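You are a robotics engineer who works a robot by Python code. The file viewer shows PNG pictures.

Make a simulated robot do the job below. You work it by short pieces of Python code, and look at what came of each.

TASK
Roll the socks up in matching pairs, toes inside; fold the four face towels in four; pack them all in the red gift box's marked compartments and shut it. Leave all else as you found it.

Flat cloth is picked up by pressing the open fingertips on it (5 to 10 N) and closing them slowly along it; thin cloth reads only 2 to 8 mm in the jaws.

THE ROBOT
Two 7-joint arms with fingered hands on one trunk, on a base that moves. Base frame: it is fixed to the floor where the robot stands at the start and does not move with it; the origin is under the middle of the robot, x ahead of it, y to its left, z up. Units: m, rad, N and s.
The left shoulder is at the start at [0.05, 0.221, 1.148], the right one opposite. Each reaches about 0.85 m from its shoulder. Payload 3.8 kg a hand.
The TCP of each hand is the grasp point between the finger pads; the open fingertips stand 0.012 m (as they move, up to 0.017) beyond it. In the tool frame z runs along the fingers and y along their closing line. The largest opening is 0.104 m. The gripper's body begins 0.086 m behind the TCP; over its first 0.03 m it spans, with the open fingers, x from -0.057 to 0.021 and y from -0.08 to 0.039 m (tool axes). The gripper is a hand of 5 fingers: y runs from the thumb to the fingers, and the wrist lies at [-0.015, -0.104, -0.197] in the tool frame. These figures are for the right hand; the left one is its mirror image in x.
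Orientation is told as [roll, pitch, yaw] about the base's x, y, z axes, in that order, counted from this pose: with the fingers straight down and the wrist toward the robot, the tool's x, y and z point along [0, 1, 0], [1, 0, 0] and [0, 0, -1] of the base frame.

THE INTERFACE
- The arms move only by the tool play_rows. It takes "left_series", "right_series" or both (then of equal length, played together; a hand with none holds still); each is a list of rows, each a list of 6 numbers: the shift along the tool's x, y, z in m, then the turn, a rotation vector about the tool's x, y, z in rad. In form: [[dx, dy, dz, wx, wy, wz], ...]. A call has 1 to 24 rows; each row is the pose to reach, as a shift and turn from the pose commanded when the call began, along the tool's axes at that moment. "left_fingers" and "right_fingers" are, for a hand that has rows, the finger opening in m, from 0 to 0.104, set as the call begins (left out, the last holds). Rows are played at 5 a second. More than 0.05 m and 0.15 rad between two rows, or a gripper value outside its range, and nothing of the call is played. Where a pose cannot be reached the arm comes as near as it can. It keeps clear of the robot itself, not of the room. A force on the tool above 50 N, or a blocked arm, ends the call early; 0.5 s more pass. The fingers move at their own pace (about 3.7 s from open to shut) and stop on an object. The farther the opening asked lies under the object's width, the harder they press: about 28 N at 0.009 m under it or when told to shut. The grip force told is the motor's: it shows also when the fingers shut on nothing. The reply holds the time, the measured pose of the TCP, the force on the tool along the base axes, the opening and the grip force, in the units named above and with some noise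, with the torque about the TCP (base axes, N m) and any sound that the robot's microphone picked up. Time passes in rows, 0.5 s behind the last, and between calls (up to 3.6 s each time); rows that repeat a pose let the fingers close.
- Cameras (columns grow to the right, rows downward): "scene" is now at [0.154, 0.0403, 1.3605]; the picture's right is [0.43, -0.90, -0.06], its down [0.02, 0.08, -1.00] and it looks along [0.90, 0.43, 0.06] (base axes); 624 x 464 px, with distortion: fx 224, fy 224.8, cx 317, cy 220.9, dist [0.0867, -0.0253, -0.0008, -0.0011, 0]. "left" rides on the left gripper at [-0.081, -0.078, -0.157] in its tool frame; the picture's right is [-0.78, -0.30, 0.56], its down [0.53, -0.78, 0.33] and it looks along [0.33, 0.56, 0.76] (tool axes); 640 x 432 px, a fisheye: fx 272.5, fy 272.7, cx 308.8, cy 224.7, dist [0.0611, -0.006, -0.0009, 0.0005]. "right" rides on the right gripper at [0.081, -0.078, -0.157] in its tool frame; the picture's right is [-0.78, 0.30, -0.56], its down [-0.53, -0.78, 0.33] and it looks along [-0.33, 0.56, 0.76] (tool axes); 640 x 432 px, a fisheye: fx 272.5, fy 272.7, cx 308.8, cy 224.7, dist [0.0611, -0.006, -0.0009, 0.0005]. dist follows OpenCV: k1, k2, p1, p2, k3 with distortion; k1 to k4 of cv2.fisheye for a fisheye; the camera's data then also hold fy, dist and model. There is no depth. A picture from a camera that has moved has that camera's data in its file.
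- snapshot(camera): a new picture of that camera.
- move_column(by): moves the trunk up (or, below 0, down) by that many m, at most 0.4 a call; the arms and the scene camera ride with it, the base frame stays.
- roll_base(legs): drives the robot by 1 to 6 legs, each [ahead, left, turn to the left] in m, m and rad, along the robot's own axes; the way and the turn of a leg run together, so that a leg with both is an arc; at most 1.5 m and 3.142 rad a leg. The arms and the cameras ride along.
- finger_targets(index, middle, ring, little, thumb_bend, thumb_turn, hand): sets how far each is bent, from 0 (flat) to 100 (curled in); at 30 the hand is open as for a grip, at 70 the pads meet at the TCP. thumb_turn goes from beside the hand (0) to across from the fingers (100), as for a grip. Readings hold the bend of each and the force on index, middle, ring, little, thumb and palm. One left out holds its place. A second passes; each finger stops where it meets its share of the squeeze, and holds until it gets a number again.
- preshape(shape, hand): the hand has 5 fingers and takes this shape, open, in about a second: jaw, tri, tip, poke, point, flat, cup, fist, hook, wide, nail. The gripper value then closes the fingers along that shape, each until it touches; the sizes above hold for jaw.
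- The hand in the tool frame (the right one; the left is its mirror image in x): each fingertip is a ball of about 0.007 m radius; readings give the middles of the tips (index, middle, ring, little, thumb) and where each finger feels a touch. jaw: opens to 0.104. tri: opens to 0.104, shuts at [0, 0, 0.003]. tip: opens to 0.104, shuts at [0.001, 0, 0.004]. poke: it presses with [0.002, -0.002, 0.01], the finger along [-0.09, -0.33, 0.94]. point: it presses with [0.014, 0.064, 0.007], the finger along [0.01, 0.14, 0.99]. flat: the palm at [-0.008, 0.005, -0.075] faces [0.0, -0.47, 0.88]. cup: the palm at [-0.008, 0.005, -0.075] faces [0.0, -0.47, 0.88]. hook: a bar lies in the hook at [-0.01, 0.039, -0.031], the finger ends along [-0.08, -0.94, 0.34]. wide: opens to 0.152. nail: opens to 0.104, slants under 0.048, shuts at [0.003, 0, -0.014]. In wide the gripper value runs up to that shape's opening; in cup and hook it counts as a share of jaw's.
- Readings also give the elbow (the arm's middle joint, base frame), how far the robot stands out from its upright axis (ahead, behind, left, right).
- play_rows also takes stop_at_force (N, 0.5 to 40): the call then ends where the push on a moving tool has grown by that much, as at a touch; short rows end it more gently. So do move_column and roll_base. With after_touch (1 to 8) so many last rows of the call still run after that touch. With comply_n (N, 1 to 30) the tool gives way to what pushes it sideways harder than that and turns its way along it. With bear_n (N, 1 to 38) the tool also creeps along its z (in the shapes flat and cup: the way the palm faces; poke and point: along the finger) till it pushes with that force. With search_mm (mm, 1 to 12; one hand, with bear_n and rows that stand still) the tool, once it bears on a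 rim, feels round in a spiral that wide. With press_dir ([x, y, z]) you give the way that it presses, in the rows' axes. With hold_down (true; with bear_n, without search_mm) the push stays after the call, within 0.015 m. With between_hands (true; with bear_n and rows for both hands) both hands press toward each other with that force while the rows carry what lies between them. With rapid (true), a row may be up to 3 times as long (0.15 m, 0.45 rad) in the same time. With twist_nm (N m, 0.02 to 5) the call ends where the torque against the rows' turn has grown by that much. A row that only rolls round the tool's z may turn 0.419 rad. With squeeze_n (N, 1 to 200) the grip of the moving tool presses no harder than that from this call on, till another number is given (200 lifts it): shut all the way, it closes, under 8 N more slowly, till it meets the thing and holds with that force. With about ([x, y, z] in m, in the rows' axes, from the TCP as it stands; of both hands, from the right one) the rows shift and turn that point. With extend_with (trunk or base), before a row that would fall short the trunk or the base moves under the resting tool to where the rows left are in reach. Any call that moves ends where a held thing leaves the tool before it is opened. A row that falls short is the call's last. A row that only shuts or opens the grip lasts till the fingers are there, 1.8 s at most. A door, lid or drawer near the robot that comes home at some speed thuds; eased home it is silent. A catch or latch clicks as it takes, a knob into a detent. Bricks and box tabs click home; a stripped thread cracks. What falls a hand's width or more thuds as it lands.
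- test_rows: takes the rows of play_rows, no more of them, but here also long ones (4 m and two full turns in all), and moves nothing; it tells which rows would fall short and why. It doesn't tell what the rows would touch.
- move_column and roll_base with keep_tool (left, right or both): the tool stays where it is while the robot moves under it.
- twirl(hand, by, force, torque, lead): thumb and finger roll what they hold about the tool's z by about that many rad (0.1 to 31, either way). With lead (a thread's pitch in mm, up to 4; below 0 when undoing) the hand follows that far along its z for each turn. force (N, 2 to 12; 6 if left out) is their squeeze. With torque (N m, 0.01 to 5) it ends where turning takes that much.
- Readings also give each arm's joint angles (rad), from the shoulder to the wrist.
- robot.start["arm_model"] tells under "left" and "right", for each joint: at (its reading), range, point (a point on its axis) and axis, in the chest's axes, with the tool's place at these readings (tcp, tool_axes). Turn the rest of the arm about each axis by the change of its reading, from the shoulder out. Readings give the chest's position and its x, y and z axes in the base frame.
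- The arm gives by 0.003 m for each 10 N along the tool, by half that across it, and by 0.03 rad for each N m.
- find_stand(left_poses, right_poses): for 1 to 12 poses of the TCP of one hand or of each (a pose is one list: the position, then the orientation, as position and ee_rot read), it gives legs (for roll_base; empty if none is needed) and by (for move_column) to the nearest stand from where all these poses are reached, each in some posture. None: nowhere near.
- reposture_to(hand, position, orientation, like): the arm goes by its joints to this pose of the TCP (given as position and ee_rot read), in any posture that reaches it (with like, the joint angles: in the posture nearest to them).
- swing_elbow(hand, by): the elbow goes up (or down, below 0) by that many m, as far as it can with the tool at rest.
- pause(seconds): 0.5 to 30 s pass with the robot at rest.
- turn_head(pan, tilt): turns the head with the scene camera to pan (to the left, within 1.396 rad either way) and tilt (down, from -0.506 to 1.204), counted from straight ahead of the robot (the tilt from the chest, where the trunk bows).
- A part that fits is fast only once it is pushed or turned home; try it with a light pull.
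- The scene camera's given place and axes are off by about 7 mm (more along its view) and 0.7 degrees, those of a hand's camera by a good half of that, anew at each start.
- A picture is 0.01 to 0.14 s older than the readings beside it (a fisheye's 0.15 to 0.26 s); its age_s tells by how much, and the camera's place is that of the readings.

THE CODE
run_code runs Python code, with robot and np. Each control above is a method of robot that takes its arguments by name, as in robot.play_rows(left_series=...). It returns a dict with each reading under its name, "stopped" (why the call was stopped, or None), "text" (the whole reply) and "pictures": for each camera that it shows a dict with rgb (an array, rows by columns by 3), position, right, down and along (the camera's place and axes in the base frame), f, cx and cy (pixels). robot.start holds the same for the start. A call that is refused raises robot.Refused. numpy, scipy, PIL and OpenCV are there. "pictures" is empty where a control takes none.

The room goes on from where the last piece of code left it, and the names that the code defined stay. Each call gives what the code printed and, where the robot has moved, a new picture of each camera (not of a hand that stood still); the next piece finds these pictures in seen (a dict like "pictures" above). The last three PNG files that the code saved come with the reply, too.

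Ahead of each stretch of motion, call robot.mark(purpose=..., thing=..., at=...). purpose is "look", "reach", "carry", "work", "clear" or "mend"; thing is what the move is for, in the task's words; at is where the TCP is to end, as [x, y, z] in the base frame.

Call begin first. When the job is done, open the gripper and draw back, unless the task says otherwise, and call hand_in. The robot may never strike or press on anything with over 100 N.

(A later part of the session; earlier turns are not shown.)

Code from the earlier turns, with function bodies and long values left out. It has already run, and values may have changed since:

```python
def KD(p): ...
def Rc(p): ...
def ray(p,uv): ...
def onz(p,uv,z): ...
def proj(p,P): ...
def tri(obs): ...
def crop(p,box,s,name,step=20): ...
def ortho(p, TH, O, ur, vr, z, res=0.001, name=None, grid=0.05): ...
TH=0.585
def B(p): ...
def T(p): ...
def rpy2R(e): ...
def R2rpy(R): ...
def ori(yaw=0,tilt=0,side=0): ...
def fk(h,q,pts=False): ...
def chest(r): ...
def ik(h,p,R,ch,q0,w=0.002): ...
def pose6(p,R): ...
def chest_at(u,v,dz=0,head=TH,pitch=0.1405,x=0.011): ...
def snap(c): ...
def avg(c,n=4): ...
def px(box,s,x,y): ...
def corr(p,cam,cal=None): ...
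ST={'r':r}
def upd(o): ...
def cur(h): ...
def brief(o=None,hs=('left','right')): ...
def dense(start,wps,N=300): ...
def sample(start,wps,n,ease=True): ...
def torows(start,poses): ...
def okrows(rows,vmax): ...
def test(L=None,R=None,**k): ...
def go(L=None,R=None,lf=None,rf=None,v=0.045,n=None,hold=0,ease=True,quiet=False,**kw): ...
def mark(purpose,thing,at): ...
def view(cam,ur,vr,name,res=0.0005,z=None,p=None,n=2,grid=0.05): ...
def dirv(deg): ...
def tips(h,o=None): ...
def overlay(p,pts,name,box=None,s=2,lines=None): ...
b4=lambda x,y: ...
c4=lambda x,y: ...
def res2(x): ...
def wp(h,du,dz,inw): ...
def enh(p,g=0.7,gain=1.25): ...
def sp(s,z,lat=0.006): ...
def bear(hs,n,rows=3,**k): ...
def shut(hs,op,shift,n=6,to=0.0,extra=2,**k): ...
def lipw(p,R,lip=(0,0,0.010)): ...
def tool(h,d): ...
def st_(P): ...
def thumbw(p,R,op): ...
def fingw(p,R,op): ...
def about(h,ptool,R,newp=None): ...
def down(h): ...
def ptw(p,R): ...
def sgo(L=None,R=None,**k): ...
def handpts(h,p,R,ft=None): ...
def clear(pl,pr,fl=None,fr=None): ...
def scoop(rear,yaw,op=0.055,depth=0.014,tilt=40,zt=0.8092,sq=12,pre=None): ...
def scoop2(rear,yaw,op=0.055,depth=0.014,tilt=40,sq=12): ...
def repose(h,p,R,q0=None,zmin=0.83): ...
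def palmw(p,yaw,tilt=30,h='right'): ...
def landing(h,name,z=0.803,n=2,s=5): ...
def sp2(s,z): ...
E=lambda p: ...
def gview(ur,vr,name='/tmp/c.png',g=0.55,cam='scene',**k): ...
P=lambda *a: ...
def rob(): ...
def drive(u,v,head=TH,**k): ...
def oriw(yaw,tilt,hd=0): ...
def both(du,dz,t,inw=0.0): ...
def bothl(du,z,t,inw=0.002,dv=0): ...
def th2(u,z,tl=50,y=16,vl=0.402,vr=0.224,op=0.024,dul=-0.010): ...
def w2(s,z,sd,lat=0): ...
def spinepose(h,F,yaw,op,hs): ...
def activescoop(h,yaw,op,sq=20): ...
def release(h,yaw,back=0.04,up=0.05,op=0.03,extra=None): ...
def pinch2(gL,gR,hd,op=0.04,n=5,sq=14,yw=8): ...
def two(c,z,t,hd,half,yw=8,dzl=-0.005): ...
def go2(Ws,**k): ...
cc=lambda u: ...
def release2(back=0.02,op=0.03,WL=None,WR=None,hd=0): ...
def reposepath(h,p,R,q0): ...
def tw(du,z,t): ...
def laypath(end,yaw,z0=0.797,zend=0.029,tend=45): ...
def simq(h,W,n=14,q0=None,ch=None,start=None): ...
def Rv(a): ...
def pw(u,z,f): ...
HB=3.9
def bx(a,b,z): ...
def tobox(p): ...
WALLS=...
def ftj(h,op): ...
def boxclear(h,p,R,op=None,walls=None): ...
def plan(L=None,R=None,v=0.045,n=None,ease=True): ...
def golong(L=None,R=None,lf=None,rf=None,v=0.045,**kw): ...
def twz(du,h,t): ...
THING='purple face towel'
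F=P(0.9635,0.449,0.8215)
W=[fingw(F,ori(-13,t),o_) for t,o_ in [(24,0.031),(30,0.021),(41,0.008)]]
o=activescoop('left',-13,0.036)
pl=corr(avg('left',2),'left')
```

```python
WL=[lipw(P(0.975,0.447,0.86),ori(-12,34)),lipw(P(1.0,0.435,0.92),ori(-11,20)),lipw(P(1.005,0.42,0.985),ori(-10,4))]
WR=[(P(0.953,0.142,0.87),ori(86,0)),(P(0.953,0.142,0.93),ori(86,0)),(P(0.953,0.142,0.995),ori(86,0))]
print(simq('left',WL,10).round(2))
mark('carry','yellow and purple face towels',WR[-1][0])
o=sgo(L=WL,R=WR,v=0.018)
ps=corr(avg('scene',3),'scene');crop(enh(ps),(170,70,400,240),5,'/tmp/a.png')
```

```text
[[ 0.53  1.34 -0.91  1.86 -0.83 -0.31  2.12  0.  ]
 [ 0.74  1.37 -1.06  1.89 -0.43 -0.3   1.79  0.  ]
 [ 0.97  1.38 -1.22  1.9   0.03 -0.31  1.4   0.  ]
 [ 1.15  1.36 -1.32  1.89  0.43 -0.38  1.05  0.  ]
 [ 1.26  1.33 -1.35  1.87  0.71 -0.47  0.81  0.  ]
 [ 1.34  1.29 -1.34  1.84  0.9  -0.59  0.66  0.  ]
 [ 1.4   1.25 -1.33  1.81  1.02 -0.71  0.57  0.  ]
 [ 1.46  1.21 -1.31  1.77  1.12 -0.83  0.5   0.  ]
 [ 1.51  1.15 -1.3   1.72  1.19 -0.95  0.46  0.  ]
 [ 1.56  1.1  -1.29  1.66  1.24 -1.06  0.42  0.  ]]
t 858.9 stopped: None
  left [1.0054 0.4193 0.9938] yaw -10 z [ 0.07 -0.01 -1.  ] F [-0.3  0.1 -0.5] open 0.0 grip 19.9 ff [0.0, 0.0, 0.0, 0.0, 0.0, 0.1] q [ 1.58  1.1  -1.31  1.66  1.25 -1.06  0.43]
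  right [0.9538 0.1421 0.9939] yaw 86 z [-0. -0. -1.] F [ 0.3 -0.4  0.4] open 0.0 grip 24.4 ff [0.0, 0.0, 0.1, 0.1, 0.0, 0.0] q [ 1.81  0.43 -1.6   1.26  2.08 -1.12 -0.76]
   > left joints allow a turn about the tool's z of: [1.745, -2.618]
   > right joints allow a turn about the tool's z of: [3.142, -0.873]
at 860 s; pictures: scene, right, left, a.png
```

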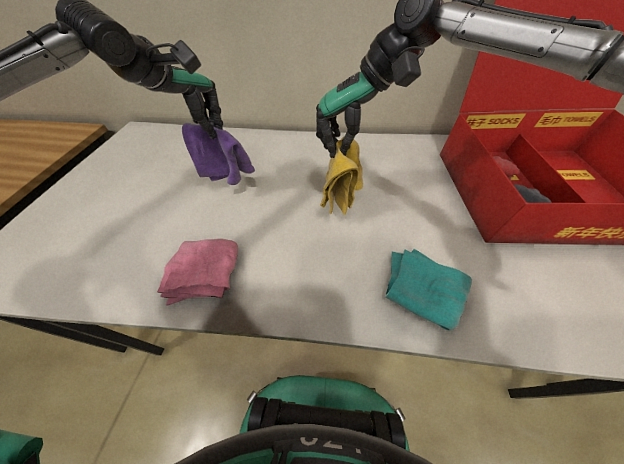

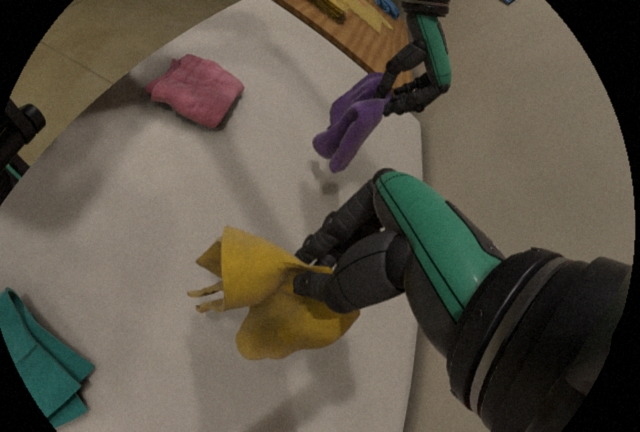

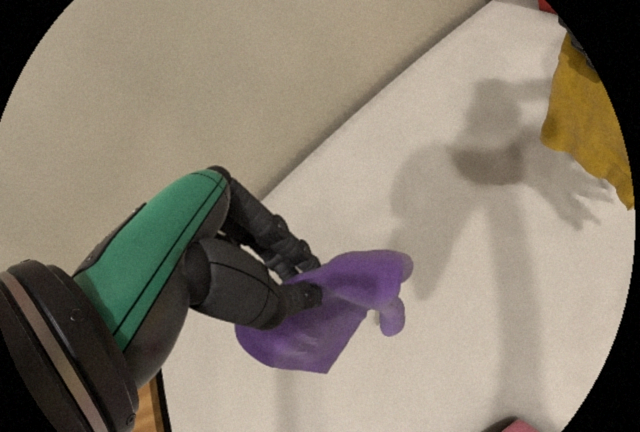

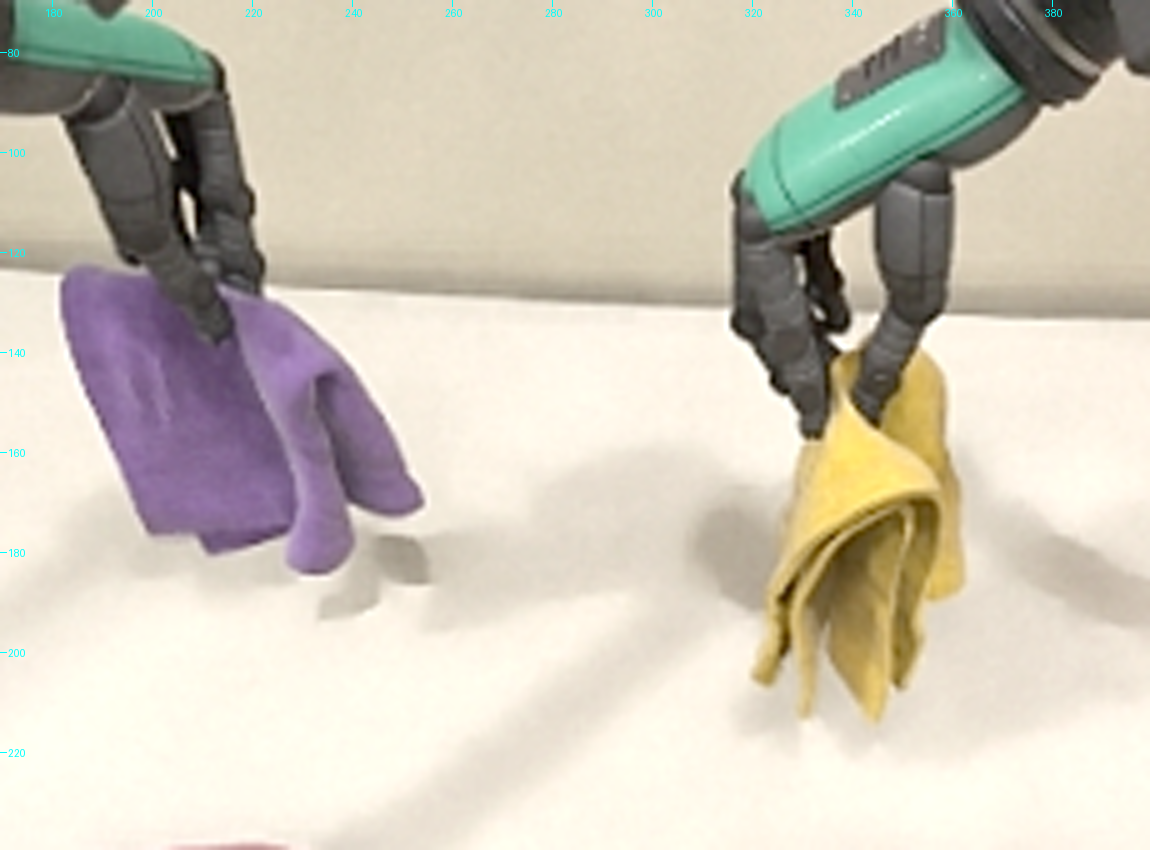

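```python
def backpath(z0=0.803,aend=0.205,b=0.30,yaw=None,t0=14,t1=20):
    yaw=HB if yaw is None else yaw
    return [lipw(bx(a,b,z0+z),ori(yaw,t)) for a,z,t in [(0.315,0.165,t0),(0.305,0.135,t0),(0.275,0.10,(t0+t1)/2),(aend+0.03,0.062,t1),(aend,0.027,t1)]]
def frontpath(z0=0.799,aend=0.175,b=0.30,yaw=None,t1=-20):
    yaw=HB if yaw is None else yaw
    return [lipw(bx(a,b,z0+z),ori(yaw,t)) for a,z,t in [(0.04,0.165,0),(0.06,0.135,-5),(0.10,0.10,t1*0.6),(aend-0.03,0.062,t1),(aend,0.027,t1)]]
qR=np.array([2.0,0.7,-1.8,1.6,1.4,-1.0,1.0]);qL=np.array([1.7,0.6,-1.3,1.6,1.2,-1.3,1.0])
for ur,vr,hdg in [(0.44,-0.39,0),(0.45,-0.40,-5),(0.45,-0.40,-10)]:
    ch=chest_at(ur,vr,0,TH+np.radians(hdg));print('stand',ur,vr,hdg)
    for h,W,q in (('right',backpath(),qR),('left',frontpath(),qL)):
        for p,R in W:
            q,e=ik(h,B(p),R,ch,q);print('  ',h,tobox(p)[0].round(3),q.round(2),round(e,4),boxclear(h,p,R,0.0))
print(WALLS)
```

```text
stand 0.44 -0.39 0
   right [0.313 0.3   0.978] [ 1.84  0.31 -1.87  0.9   1.23 -0.71  0.8 ] 0.0 (0.006, 5, 11)
   right [0.303 0.3   0.948] [ 1.82  0.34 -1.9   0.98  1.15 -0.68  0.91] 0.0 (0.016, 5, 11)
   right [0.272 0.3   0.913] [ 1.77  0.47 -1.91  1.23  0.83 -0.69  1.21] 0.0 (0.045, 3, 12)
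   right [0.232 0.3   0.874] [ 1.69  0.58 -1.89  1.46  0.51 -0.76  1.46] 0.0 (0.043, 3, 11)
   right [0.202 0.3   0.839] [ 1.62  0.63 -1.9   1.56  0.36 -0.8   1.56] 0.0 (0.03, 0, 0)
   left [0.04  0.3   0.974] [ 1.73  0.05 -1.52  1.54  0.94 -1.61  1.53] 0.0 (0.04, 0, 14)
   left [0.061 0.3   0.944] [ 1.67  0.03 -1.52  1.4   0.97 -1.53  1.44] 0.0 (0.04, 0, 14)
   left [0.102 0.3   0.909] [ 1.61 -0.06 -1.51  1.08  1.04 -1.43  1.23] 0.0 (0.066, 0, 13)
   left [0.148 0.3   0.87 ] [ 1.59 -0.35 -1.53  0.38  1.24 -1.28  0.84] 0.0033 (0.048, 4, 12)
   left [0.178 0.3   0.835] [ 1.54 -0.35 -1.57  0.31  1.24 -1.14  0.81] 0.0219 (0.042, 4, 11)
stand 0.45 -0.4 -5
   right [0.313 0.3   0.978] [ 1.82  0.14 -1.85  0.79  1.27 -0.71  0.75] 0.0001 (0.006, 5, 11)
   right [0.303 0.3   0.948] [ 1.8   0.18 -1.89  0.88  1.19 -0.68  0.86] 0.0 (0.016, 5, 11)
   right [0.272 0.3   0.913] [ 1.76  0.32 -1.91  1.15  0.86 -0.68  1.19] 0.0 (0.045, 3, 12)
   right [0.232 0.3   0.874] [ 1.68  0.44 -1.89  1.39  0.53 -0.75  1.45] 0.0 (0.043, 3, 11)
   right [0.202 0.3   0.839] [ 1.62  0.49 -1.9   1.5   0.38 -0.8   1.55] 0.0 (0.03, 0, 0)
   left [0.04  0.3   0.974] [ 1.71  0.2  -1.51  1.7   0.94 -1.67  1.6 ] 0.0 (0.04, 0, 14)
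   left [0.061 0.3   0.944] [ 1.66  0.19 -1.52  1.57  0.97 -1.59  1.51] 0.0 (0.04, 0, 14)
   left [0.102 0.3   0.909] [ 1.61  0.13 -1.5   1.3   1.03 -1.49  1.33] 0.0 (0.066, 0, 13)
   left [0.148 0.3   0.87 ] [ 1.55 -0.04 -1.46  0.82  1.12 -1.39  1.03] 0.0 (0.048, 4, 12)
   left [0.178 0.3   0.835] [ 1.52 -0.25 -1.45  0.35  1.14 -1.25  0.81] 0.0002 (0.042, 4, 11)
stand 0.45 -0.4 -10
   right [0.313 0.3   0.978] [ 1.77 -0.08 -1.79  0.51  1.38 -0.69  0.54] 0.0002 (0.006, 5, 11)
   right [0.303 0.3   0.948] [ 1.75 -0.01 -1.85  0.65  1.29 -0.65  0.69] 0.0 (0.016, 5, 11)
   right [0.272 0.3   0.913] [ 1.74  0.16 -1.89  1.01  0.93 -0.64  1.09] 0.0001 (0.045, 3, 12)
   right [0.232 0.3   0.874] [ 1.66  0.3  -1.87  1.28  0.57 -0.71  1.38] 0.0 (0.043, 3, 11)
   right [0.202 0.3   0.839] [ 1.6   0.36 -1.88  1.4   0.41 -0.75  1.49] 0.0 (0.03, 0, 0)
   left [0.04  0.3   0.974] [ 1.71  0.31 -1.5   1.78  0.93 -1.71  1.64] 0.0 (0.04, 0, 14)
   left [0.061 0.3   0.944] [ 1.65  0.31 -1.51  1.66  0.96 -1.63  1.56] 0.0 (0.04, 0, 14)
   left [0.102 0.3   0.909] [ 1.6   0.27 -1.49  1.41  1.03 -1.51  1.38] 0.0 (0.066, 0, 13)
   left [0.148 0.3   0.87 ] [ 1.54  0.14 -1.46  1.    1.12 -1.42  1.12] 0.0 (0.048, 4, 12)
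   left [0.178 0.3   0.835] [ 1.51  0.02 -1.47  0.71  1.12 -1.31  0.98] 0.0 (0.042, 4, 11)
[((0, 0, 0.79), (0.004, 0.402, 0.929)), ((0.361, 0, 0.79), (0.365, 0.402, 0.929)), ((0, 0, 0.79), (0.365, 0.004, 0.929)), ((0, 0.398, 0.79), (0.365, 0.402, 0.929)), ((0, 0.199, 0.79), (0.365, 0.203, 0.858)), ((0.365, 0, 0.929), (0.42, 0.402, 1.3))]
at 860 s; pictures: none, as the robot has not moved
```

```python
WL=[(P(0.92,0.38,1.12),ori(-3,2))];WR=[(P(1.01,0.08,1.12),ori(11,8))]
mark('carry','yellow and purple face towels',bx(0.15,0.30,1.12))
o=sgo(L=WL,R=WR,v=0.03)
o=drive(0.445,-0.39,TH+np.radians(-7));brief(o)
```

```text
t 863.5 stopped: None
  left [0.92   0.381  1.1191] yaw -3 z [ 0.03 -0.   -1.  ] F [-0.2 -0.1 -0.6] open 0.0 grip 20.0 ff [0.1, 0.0, 0.0, 0.0, 0.0, 0.0] q [ 1.81  1.13 -1.21  1.92  1.32 -1.47  0.71]
  right [1.0102 0.0799 1.1194] yaw 11 z [ 0.14  0.03 -0.99] F [ 0.2 -0.1  0.1] open 0.0 grip 23.8 ff [0.1, 0.0, 0.0, 0.0, 0.0, 0.1] q [ 2.28  0.52 -1.9   1.55  1.46 -1.02  0.93]
   > left joints allow a turn about the tool's z of: [2.094, -2.443]
   > right joints allow a turn about the tool's z of: [1.745, -1.745]
robot [ 0.418 -0.393  0.462]
t 867.2 stopped: None
  left [ 0.9679 -0.2101  1.1193] yaw -10 z [ 0.03 -0.01 -1.  ] F [-0.3 -0.1 -0.3] open 0.0 grip 19.9 ff [0.1, 0.1, 0.0, 0.0, 0.0, 0.0] q [ 1.81  1.13 -1.21  1.92  1.32 -1.47  0.72]
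  right [ 1.0205 -0.5194  1.1194] yaw 4 z [ 0.14  0.01 -0.99] F [ 0.1 -0.3  0.3] open 0.0 grip 23.4 ff [0.0, 0.1, 0.0, 0.1, 0.1, 0.0] q [ 2.28  0.52 -1.9   1.56  1.46 -1.02  0.93]
at 867 s; pictures: scene, right, left
```

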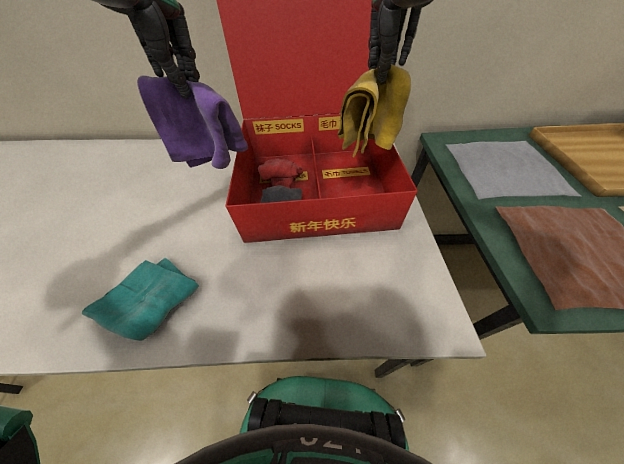

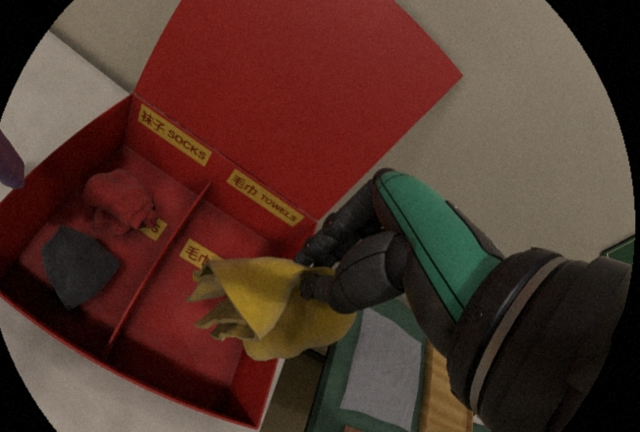

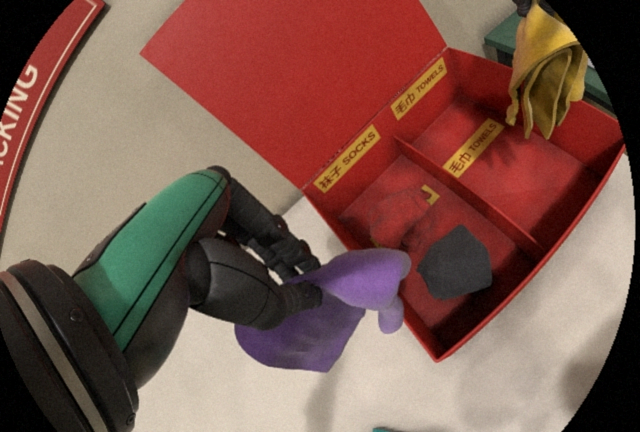

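```python
print(ST['r']['text'][:600])
ps=corr(avg('scene',3),'scene');pl=corr(avg('left',3),'left');pr=corr(avg('right',3),'right')
K=np.array([bx(0,0,0.928),bx(0,0.402,0.928),bx(0.365,0,0.928),bx(0.365,0.402,0.928),bx(0.004,0.2,0.857),bx(0.361,0.2,0.857)])
overlay(enh(ps),K,'/tmp/a.png',(210,90,440,260),5)
overlay(enh(pl),K,'/tmp/b.png',(280,20,640,380),3)
overlay(enh(pr,0.6,1.4),K,'/tmp/c.png',(0,70,360,432),3)
```

```text
clock: 867.2
left_position: [0.923, 0.3593, 1.1193]
left_ee_rot: [0.0, -0.035, 0.412]
left_contact_force: [-0.2, -0.3, -0.3]
left_moment: [0.06, -0.06, 0.0]
left_opening: 0.0
left_grasp_force: 19.9
left_shape: jaw
left_bend: [70.0, 71.0, 72.0, 72.0, 67.0, 100.0]
left_finger forces: [0.1, 0.1, 0.0, 0.0, 0.0, 0.0]
left_fingertips: [[-0.0057, 0.0028, 0.0036], [0.0118, 0.0035, 0.0033], [0.0291, -0.0007, 0.0007], [0.0432, 0.0013, -0.0118], [0.0004, -0.0163, 0.0036]]
left_joint angles: [1.813, 1.129, -1.211, 1.92, 1.318, -1.473, 0.716]
left_elbow: [0.526, 0.4131, 1.1772]
right_position: [1.1376, 0.1
at 870 s; pictures: a.png, b.png, c.png
```

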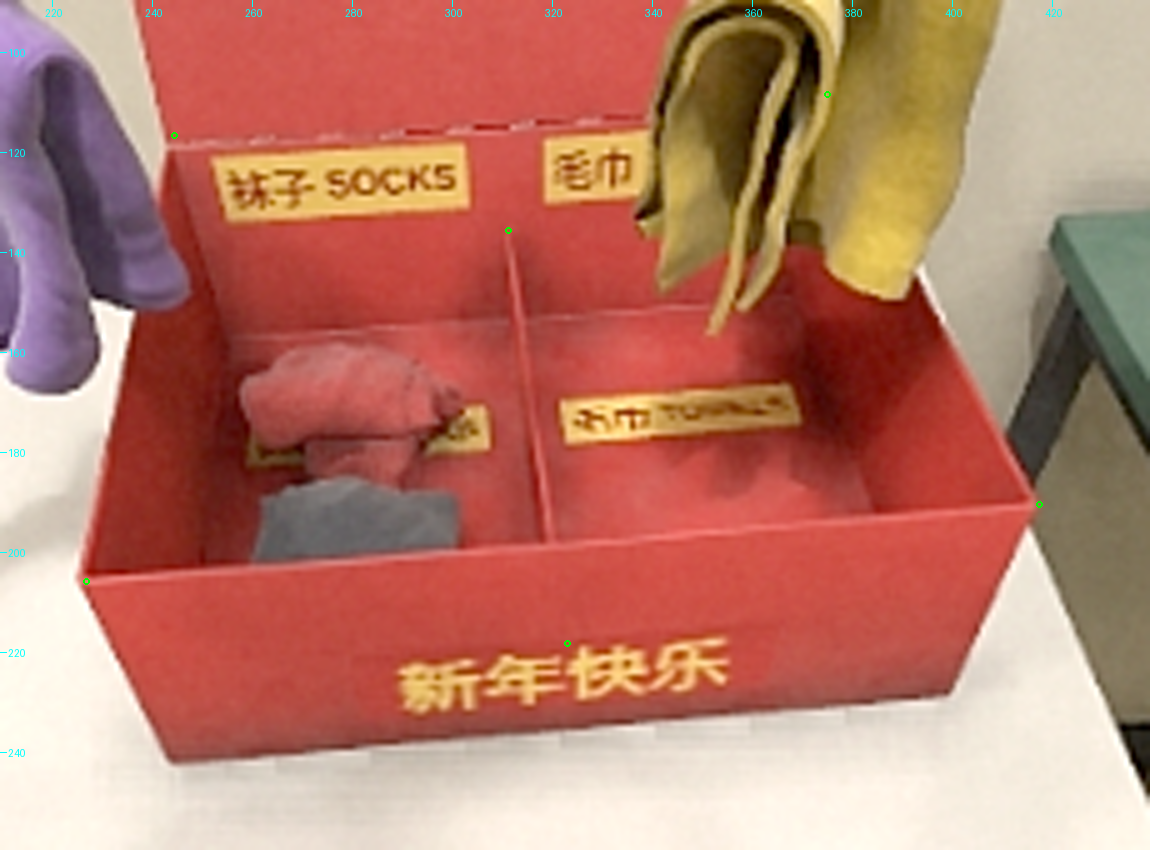

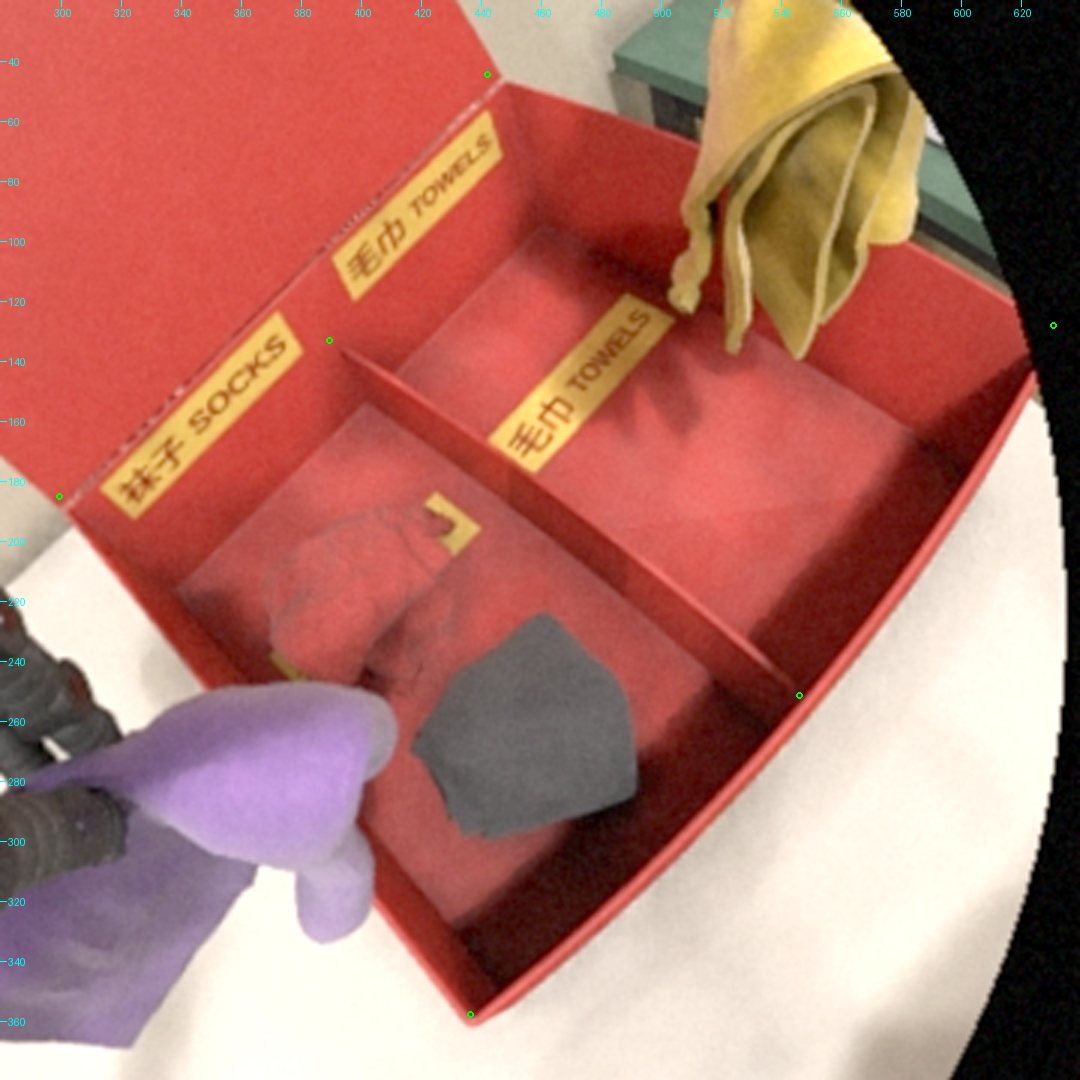

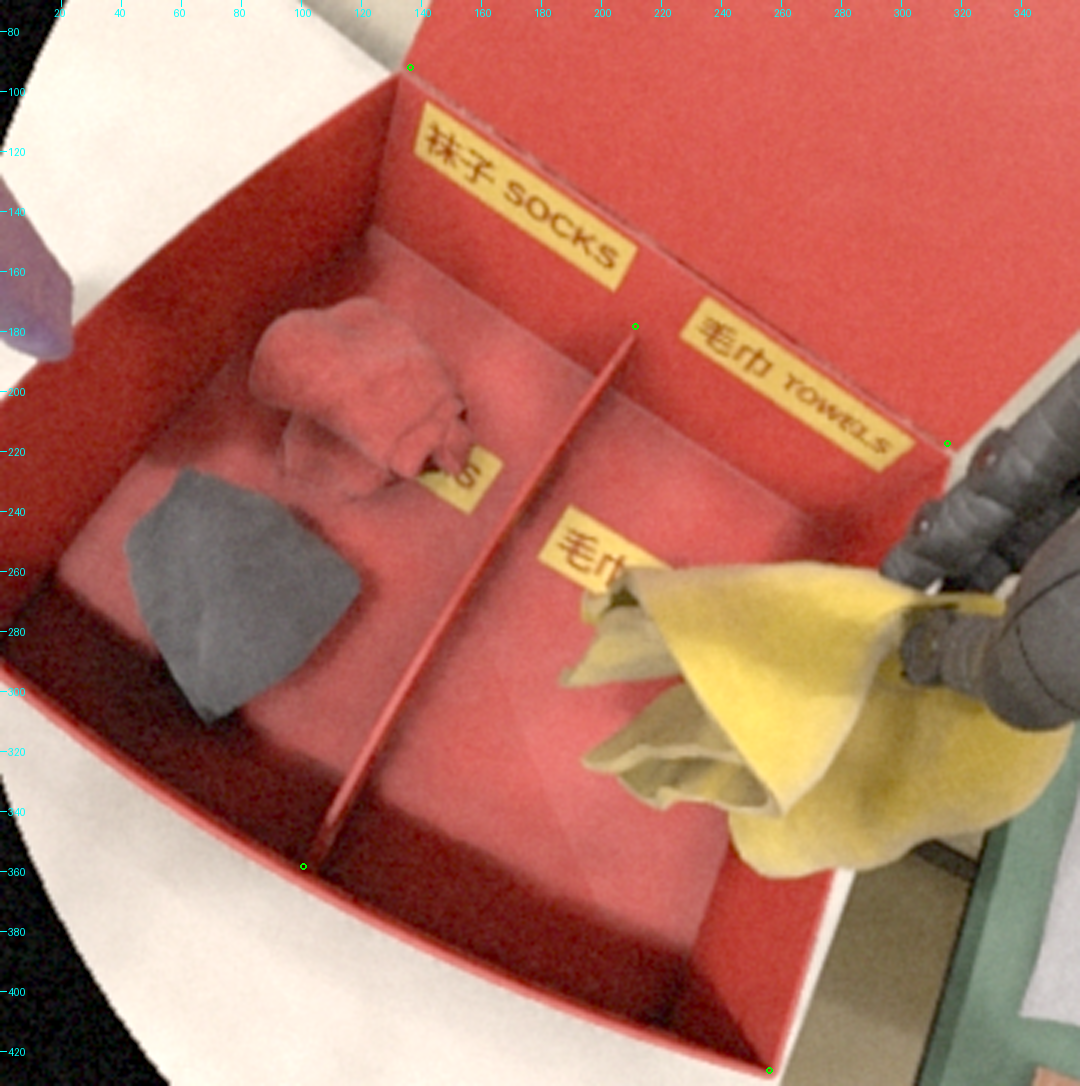

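```python
pR_=cur('right')[0]
def rel(obs):
    X,e=tri([(p,np.array([uv],float)) for p,uv in obs]);return (T(X)-pR_).round(3),e
print('c1',rel([(ps,(338,134)),(pl,(507,122))]))
print('c2',rel([(ps,(342,147)),(pl,(524,137)),(pr,(187,298))]))
print('c3',rel([(ps,(351,156)),(pl,(546,138)),(pr,(194,324))]))
print('c4',rel([(ps,(357,151)),(pl,(553,127)),(pr,(219,338))]))
print('loop',rel([(ps,(366,87)),(pl,(577,42)),(pr,(260,341))]))
print('closed bottom',rel([(ps,(388,149)),(pr,(258,361))]))
crop(enh(ps),(320,40,430,170),8,'/tmp/a.png')
```

```text
c1 (array([-0.005,  0.064, -0.118]), [0.0014, 0.0014])
c2 (array([-0.022,  0.054, -0.139]), [0.0017, 0.0026, 0.0024])
c3 (array([-0.04 ,  0.033, -0.148]), [0.0026, 0.0013, 0.0028])
c4 (array([-0.041,  0.015, -0.138]), [0.0089, 0.0051, 0.0129])
loop (array([-0.062,  0.023, -0.007]), [0.0064, 0.0056, 0.0108])
closed bottom (array([-0.046, -0.042, -0.13 ]), [0.0029, 0.0029])
at 870 s; pictures: a.png
```

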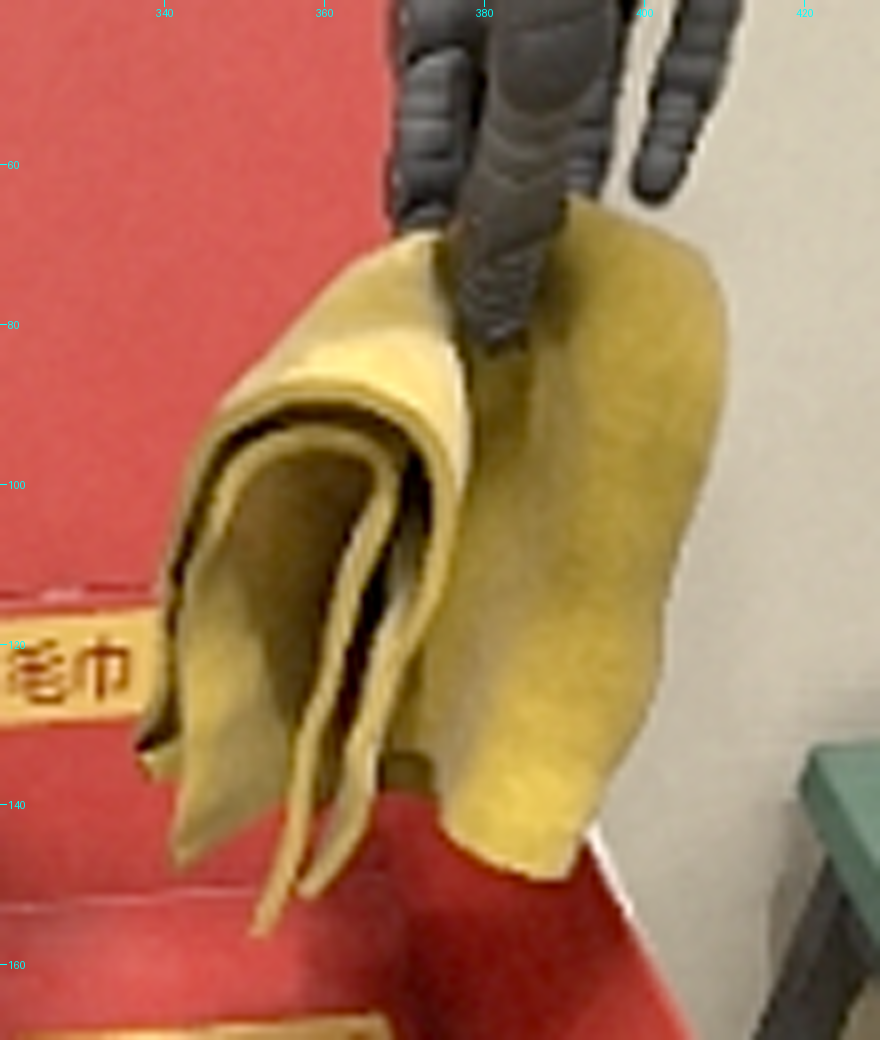

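```python
THING='yellow face towel'
def bp(a,h,t,b=0.30,z0=0.803,yaw=None,side=0): return (bx(a,b,z0+h),ori(HB if yaw is None else yaw,t,side))
W=[bp(0.082,0.24,8),bp(0.072,0.16,6),bp(0.095,0.128,-1),bp(0.135,0.092,-8),bp(0.165,0.06,-12),bp(0.18,0.037,-13)]
print([boxclear('right',*w,0.0) for w in W],[float(clear(cur('left'),w)[0]) for w in W])
test(R=W)
WLt=[bp(0.072,0.18,4,z0=0.799),bp(0.135,0.115,-6,z0=0.799),bp(0.18,0.06,-10,z0=0.799)]
print(simq('left',WLt,8).round(3)[-3:])
mark('carry',THING,W[-1][0])
o=sgo(R=W,v=0.018)
pl=corr(avg('left',2),'left');crop(enh(pl),(400,60,620,280),5,'/tmp/a.png')
```

```text
[(0.12, 0, 14), (0.057, 0, 14), (0.047, 3, 12), (0.043, 3, 11), (0.038, 3, 10), (0.036, 3, 10)] [0.13, 0.177, 0.19, 0.183, 0.192, 0.204]
10 rows: every row is in reach
right fingertips at the last pose, as now bent (base frame): [[1.18, 0.181, 0.836], [1.194, 0.169, 0.834], [1.202, 0.156, 0.839], [1.212, 0.144, 0.852], [1.176, 0.161, 0.84]]
[[ 1.669  0.175 -1.521  1.39   0.892 -1.498  1.414  0.   ]
 [ 1.599  0.06  -1.507  1.01   0.958 -1.347  1.195  0.   ]
 [ 1.54  -0.176 -1.475  0.463  1.014 -1.172  0.92   0.   ]]
t 874.7 stopped: None
  right [ 1.0832 -0.5062  0.8407] yaw 4 z [-0.22 -0.01 -0.98] F [ 0.2 -0.8  0.9] open 0.0 grip 23.9 ff [0.0, 0.0, 0.0, 0.1, 0.0, 0.0] q [ 1.68  0.07 -1.92  0.7   1.63 -0.94  0.49]
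   > right joints allow a turn about the tool's z of: [0.524, -0.349]
at 875 s; pictures: scene, right, a.png
```

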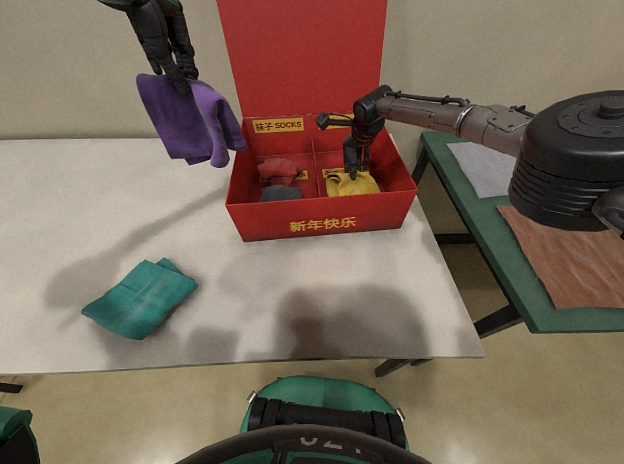

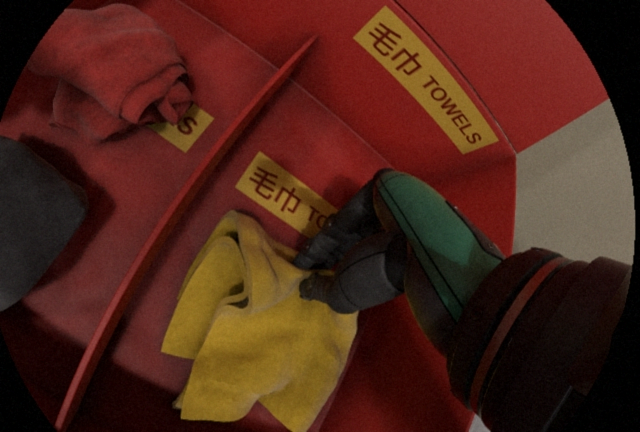

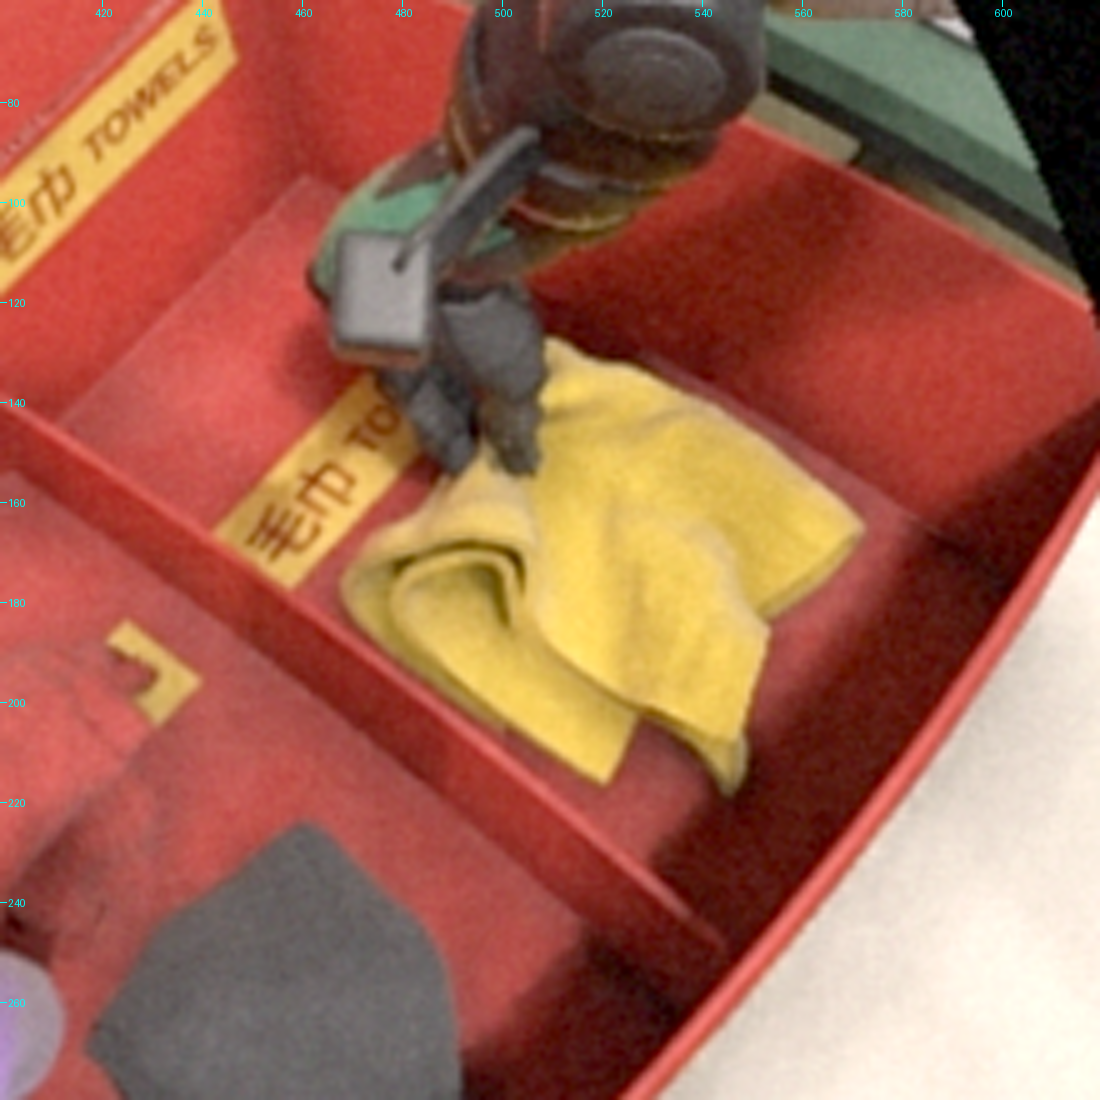

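```python
t=ST['r']['text'];print(t[t.find('right_elbow'):])
```

```text
right_elbow: [0.9649, -0.137, 1.1301]
right joints allow a turn about the tool's z of: [0.524, -0.349]
trunk travel left (down, up): [-0.229, 0.227]
robot x, y, heading: [0.5651, -0.0967, 0.462]
stands out: [0.74, 0.37, 0.54, 0.35]
chest position: [0.5716, -0.094, 1.1544]
chest axes: [[0.8853, 0.4439, -0.1386], [-0.4483, 0.8939, -0.0001], [0.1238, 0.0622, 0.9904]]
head pan, tilt: [0.101, 0.75]
at 875 s; pictures: none, as the robot has not moved
```

```python
ps=corr(avg('scene',3),'scene');crop(enh(ps),(220,320,500,464),4,'/tmp/a.png')
print('leg',T(onz(ps,np.array([[378,376.],[383,376.]]),0.0)).round(3))
for z in (0.15,0.3):
    print('base',z,T(onz(ps,np.array([[325,376.],[375,385.],[398,405.],[408,425.]]),z)).round(3))
print('edge',T(onz(ps,np.array([[330,359.],[484,356.]]),0.797)).round(3))
```

```text
leg [[ 0.663 -0.661  0.   ]
 [ 0.663 -0.684  0.   ]]
base 0.15 [[ 0.655 -0.419  0.15 ]
 [ 0.624 -0.613  0.15 ]
 [ 0.565 -0.687  0.15 ]
 [ 0.512 -0.708  0.15 ]]
base 0.3 [[ 0.643 -0.417  0.3  ]
 [ 0.615 -0.585  0.3  ]
 [ 0.564 -0.649  0.3  ]
 [ 0.518 -0.667  0.3  ]]
edge [[ 0.625 -0.42   0.797]
 [ 0.627 -0.688  0.797]]
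at 875 s; pictures: a.png
```

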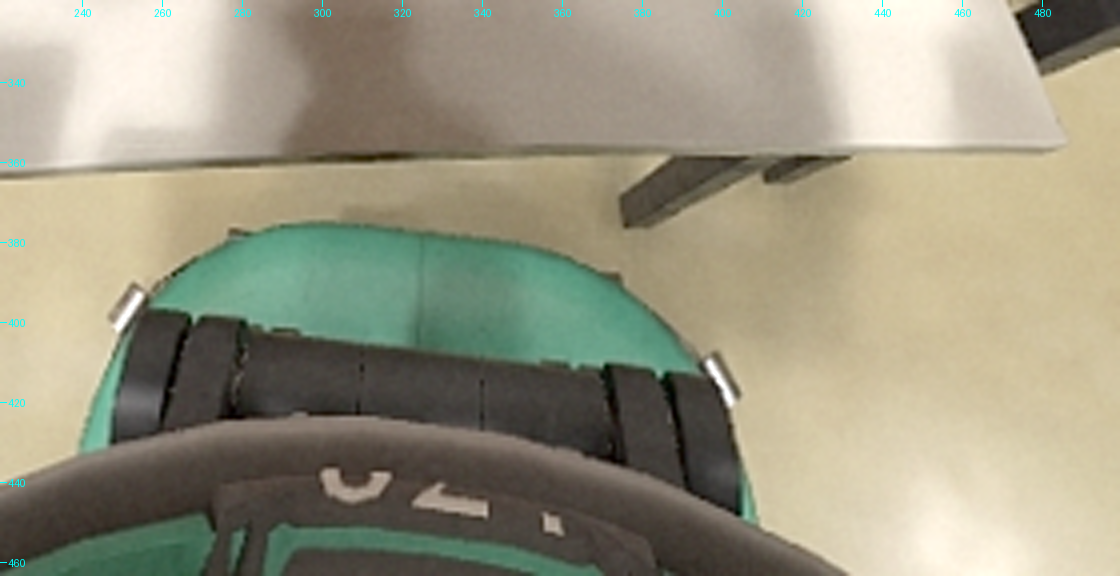

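```python
mark('carry',THING,bx(0.21,0.30,0.84))
o=upd(robot.roll_base(legs=[[0.031,0.006,0]],stop_at_force=6));brief(o);print(rob(),tobox(cur('right')[0]))
pl=corr(avg('left',2),'left');crop(enh(pl),(420,80,630,290),5,'/tmp/a.png')
pr=corr(avg('right',2),'right');crop(enh(pr,0.6,1.4),(130,180,390,432),4,'/tmp/b.png')
```

```text
t 876.6 stopped: None
  left [ 1.     -0.2066  1.1191] yaw -10 z [ 0.03 -0.01 -1.  ] F [-0.5 -0.2 -0.6] open 0.0 grip 20.1 ff [0.0, 0.0, 0.1, 0.0, 0.0, 0.0] q [ 1.82  1.13 -1.21  1.92  1.32 -1.48  0.71]
  right [ 1.1149 -0.5037  0.84  ] yaw 4 z [-0.22 -0.01 -0.98] F [ 0.4 -0.8  1.1] open 0.0 grip 23.8 ff [0.0, 0.0, 0.0, 0.0, 0.1, 0.0] q [ 1.68  0.07 -1.92  0.7   1.63 -0.94  0.49]
(np.float64(0.44415412158054035), np.float64(-0.3891770757419026), 0.465) [[0.2121 0.2989 0.84  ]]
at 878 s; pictures: scene, right, left, a.png, b.png
```

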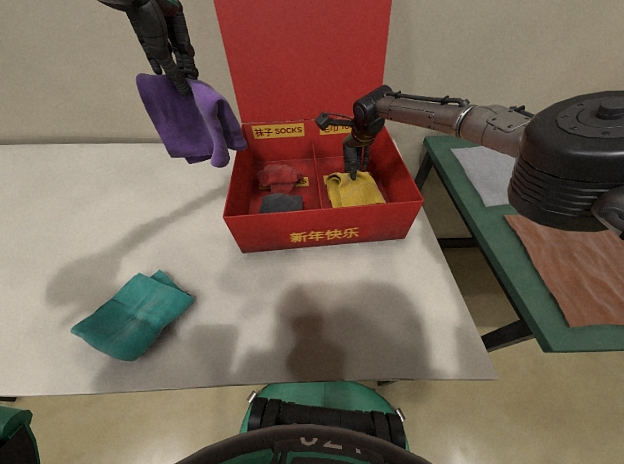

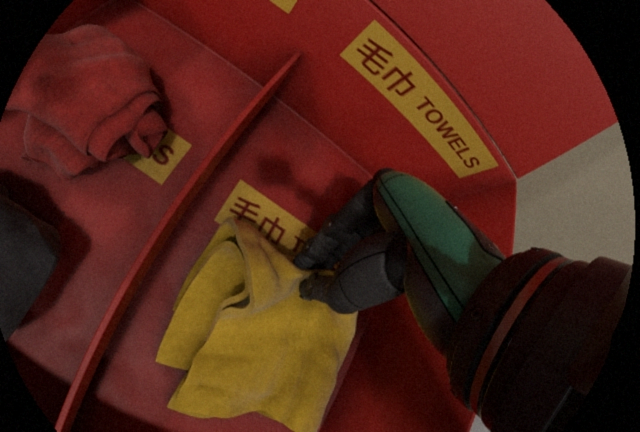

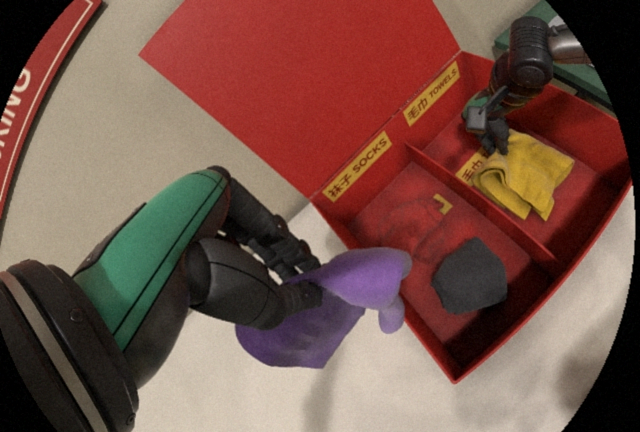

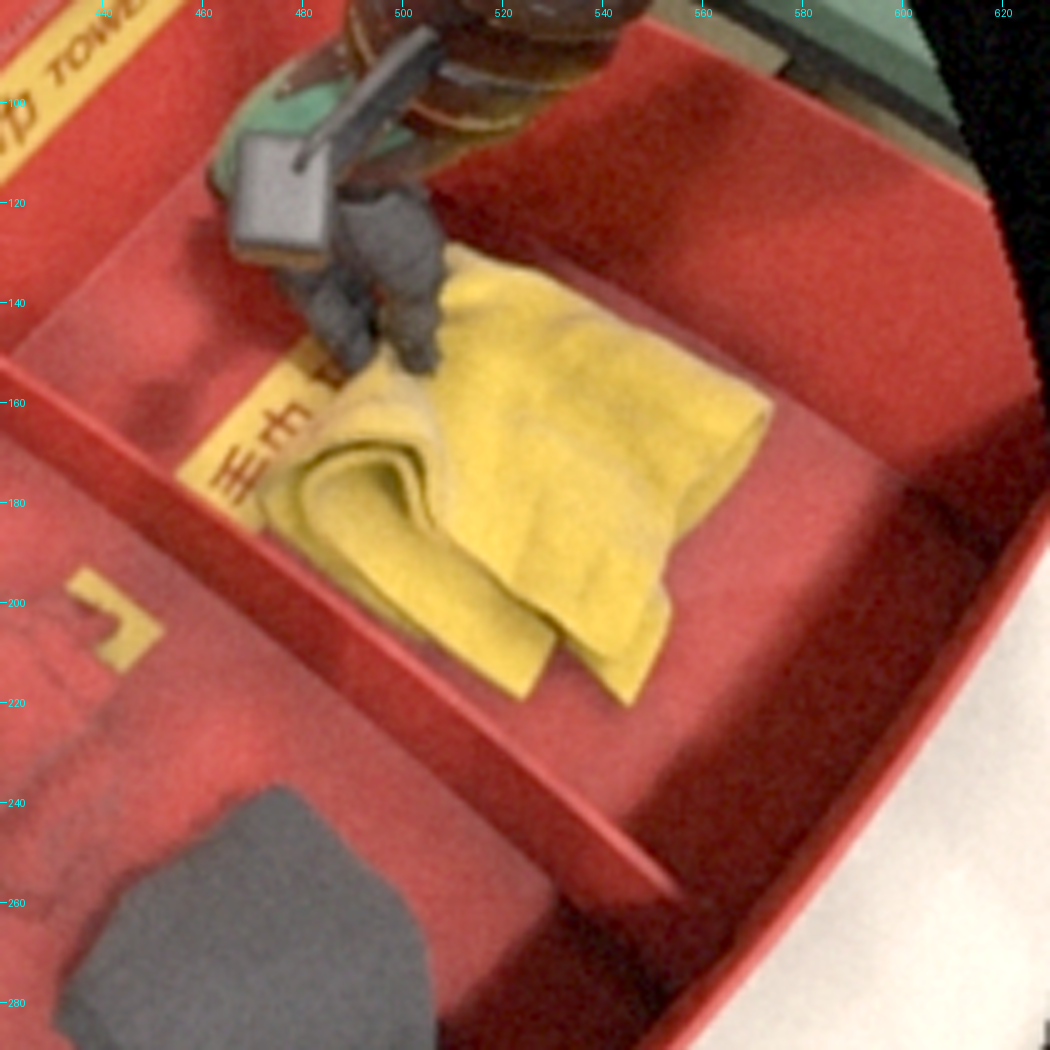

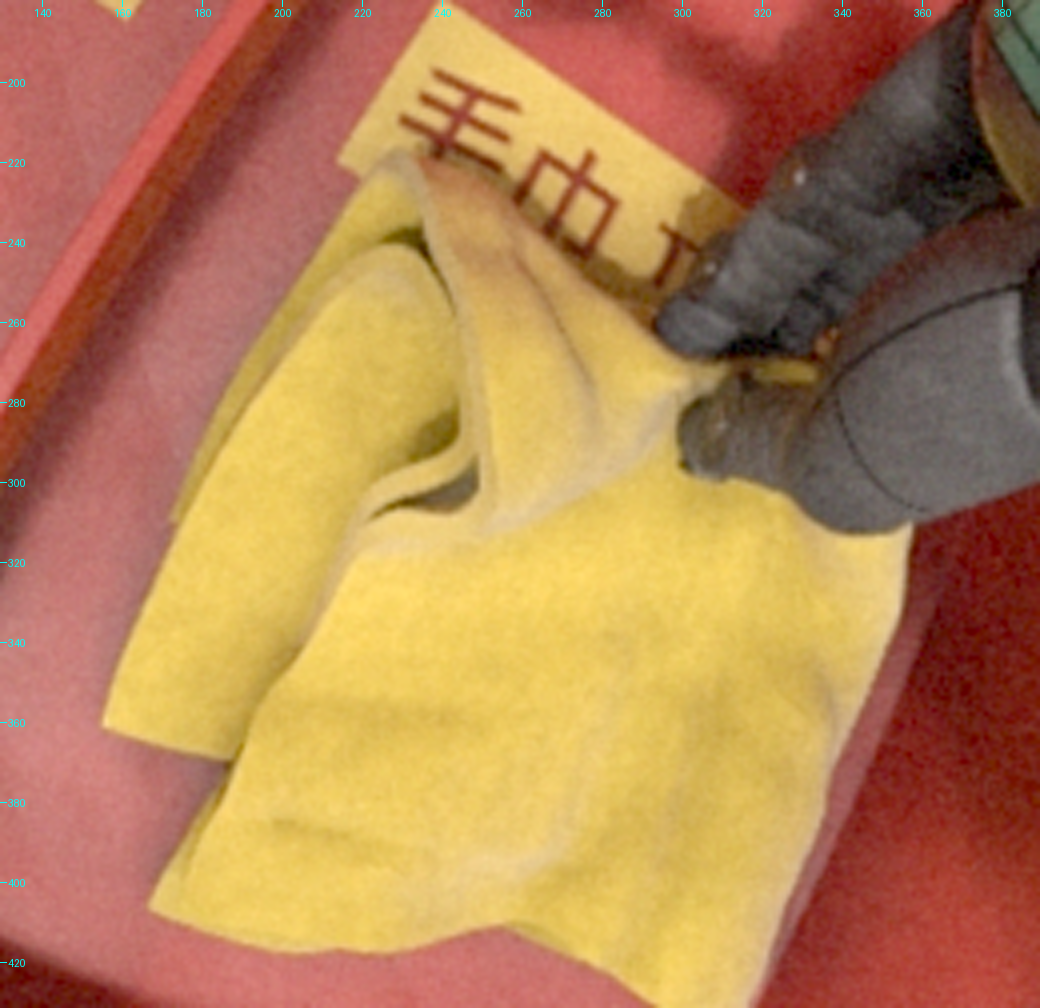

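```python
for n,uv,z in [('1',(172,310),0.805),('2',(155,361),0.809),('3',(167,406),0.808),('4',(175,398),0.812),('loopfar',(229,218),0.83)]:
    print(n,tobox(T(onz(pr,np.array([uv],float),z))).round(3))
for n,uv,z in [('1',(505,207),0.805),('2',(524,219),0.809),('3',(545,220),0.808),('4',(541,211),0.812),('closed',(574,161),0.815)]:
    print(n,tobox(T(onz(pl,np.array([uv],float),z))).round(3))
for a,b in [((229,218),(471,176)),((250,305),(502,170)),((220,314),(506,186))]:
    X,e=tri([(pr,np.array([a],float)),(pl,np.array([b],float))]);print(tobox(T(X)).round(3),e)
```

```text
1 [[0.137 0.233 0.805]]
2 [[0.098 0.238 0.809]]
3 [[0.069 0.261 0.808]]
4 [[0.08  0.263 0.812]]
loopfar [[0.212 0.233 0.83 ]]
1 [[0.138 0.23  0.805]]
2 [[0.099 0.233 0.809]]
3 [[0.072 0.256 0.808]]
4 [[0.085 0.262 0.812]]
closed [[0.092 0.376 0.815]]
[[0.216 0.234 0.819]] [0.0012, 0.0012]
[[0.168 0.265 0.85 ]] [0.0041, 0.0041]
[[0.154 0.258 0.823]] [0.0039, 0.0039]
at 878 s; pictures: none, as the robot has not moved
```

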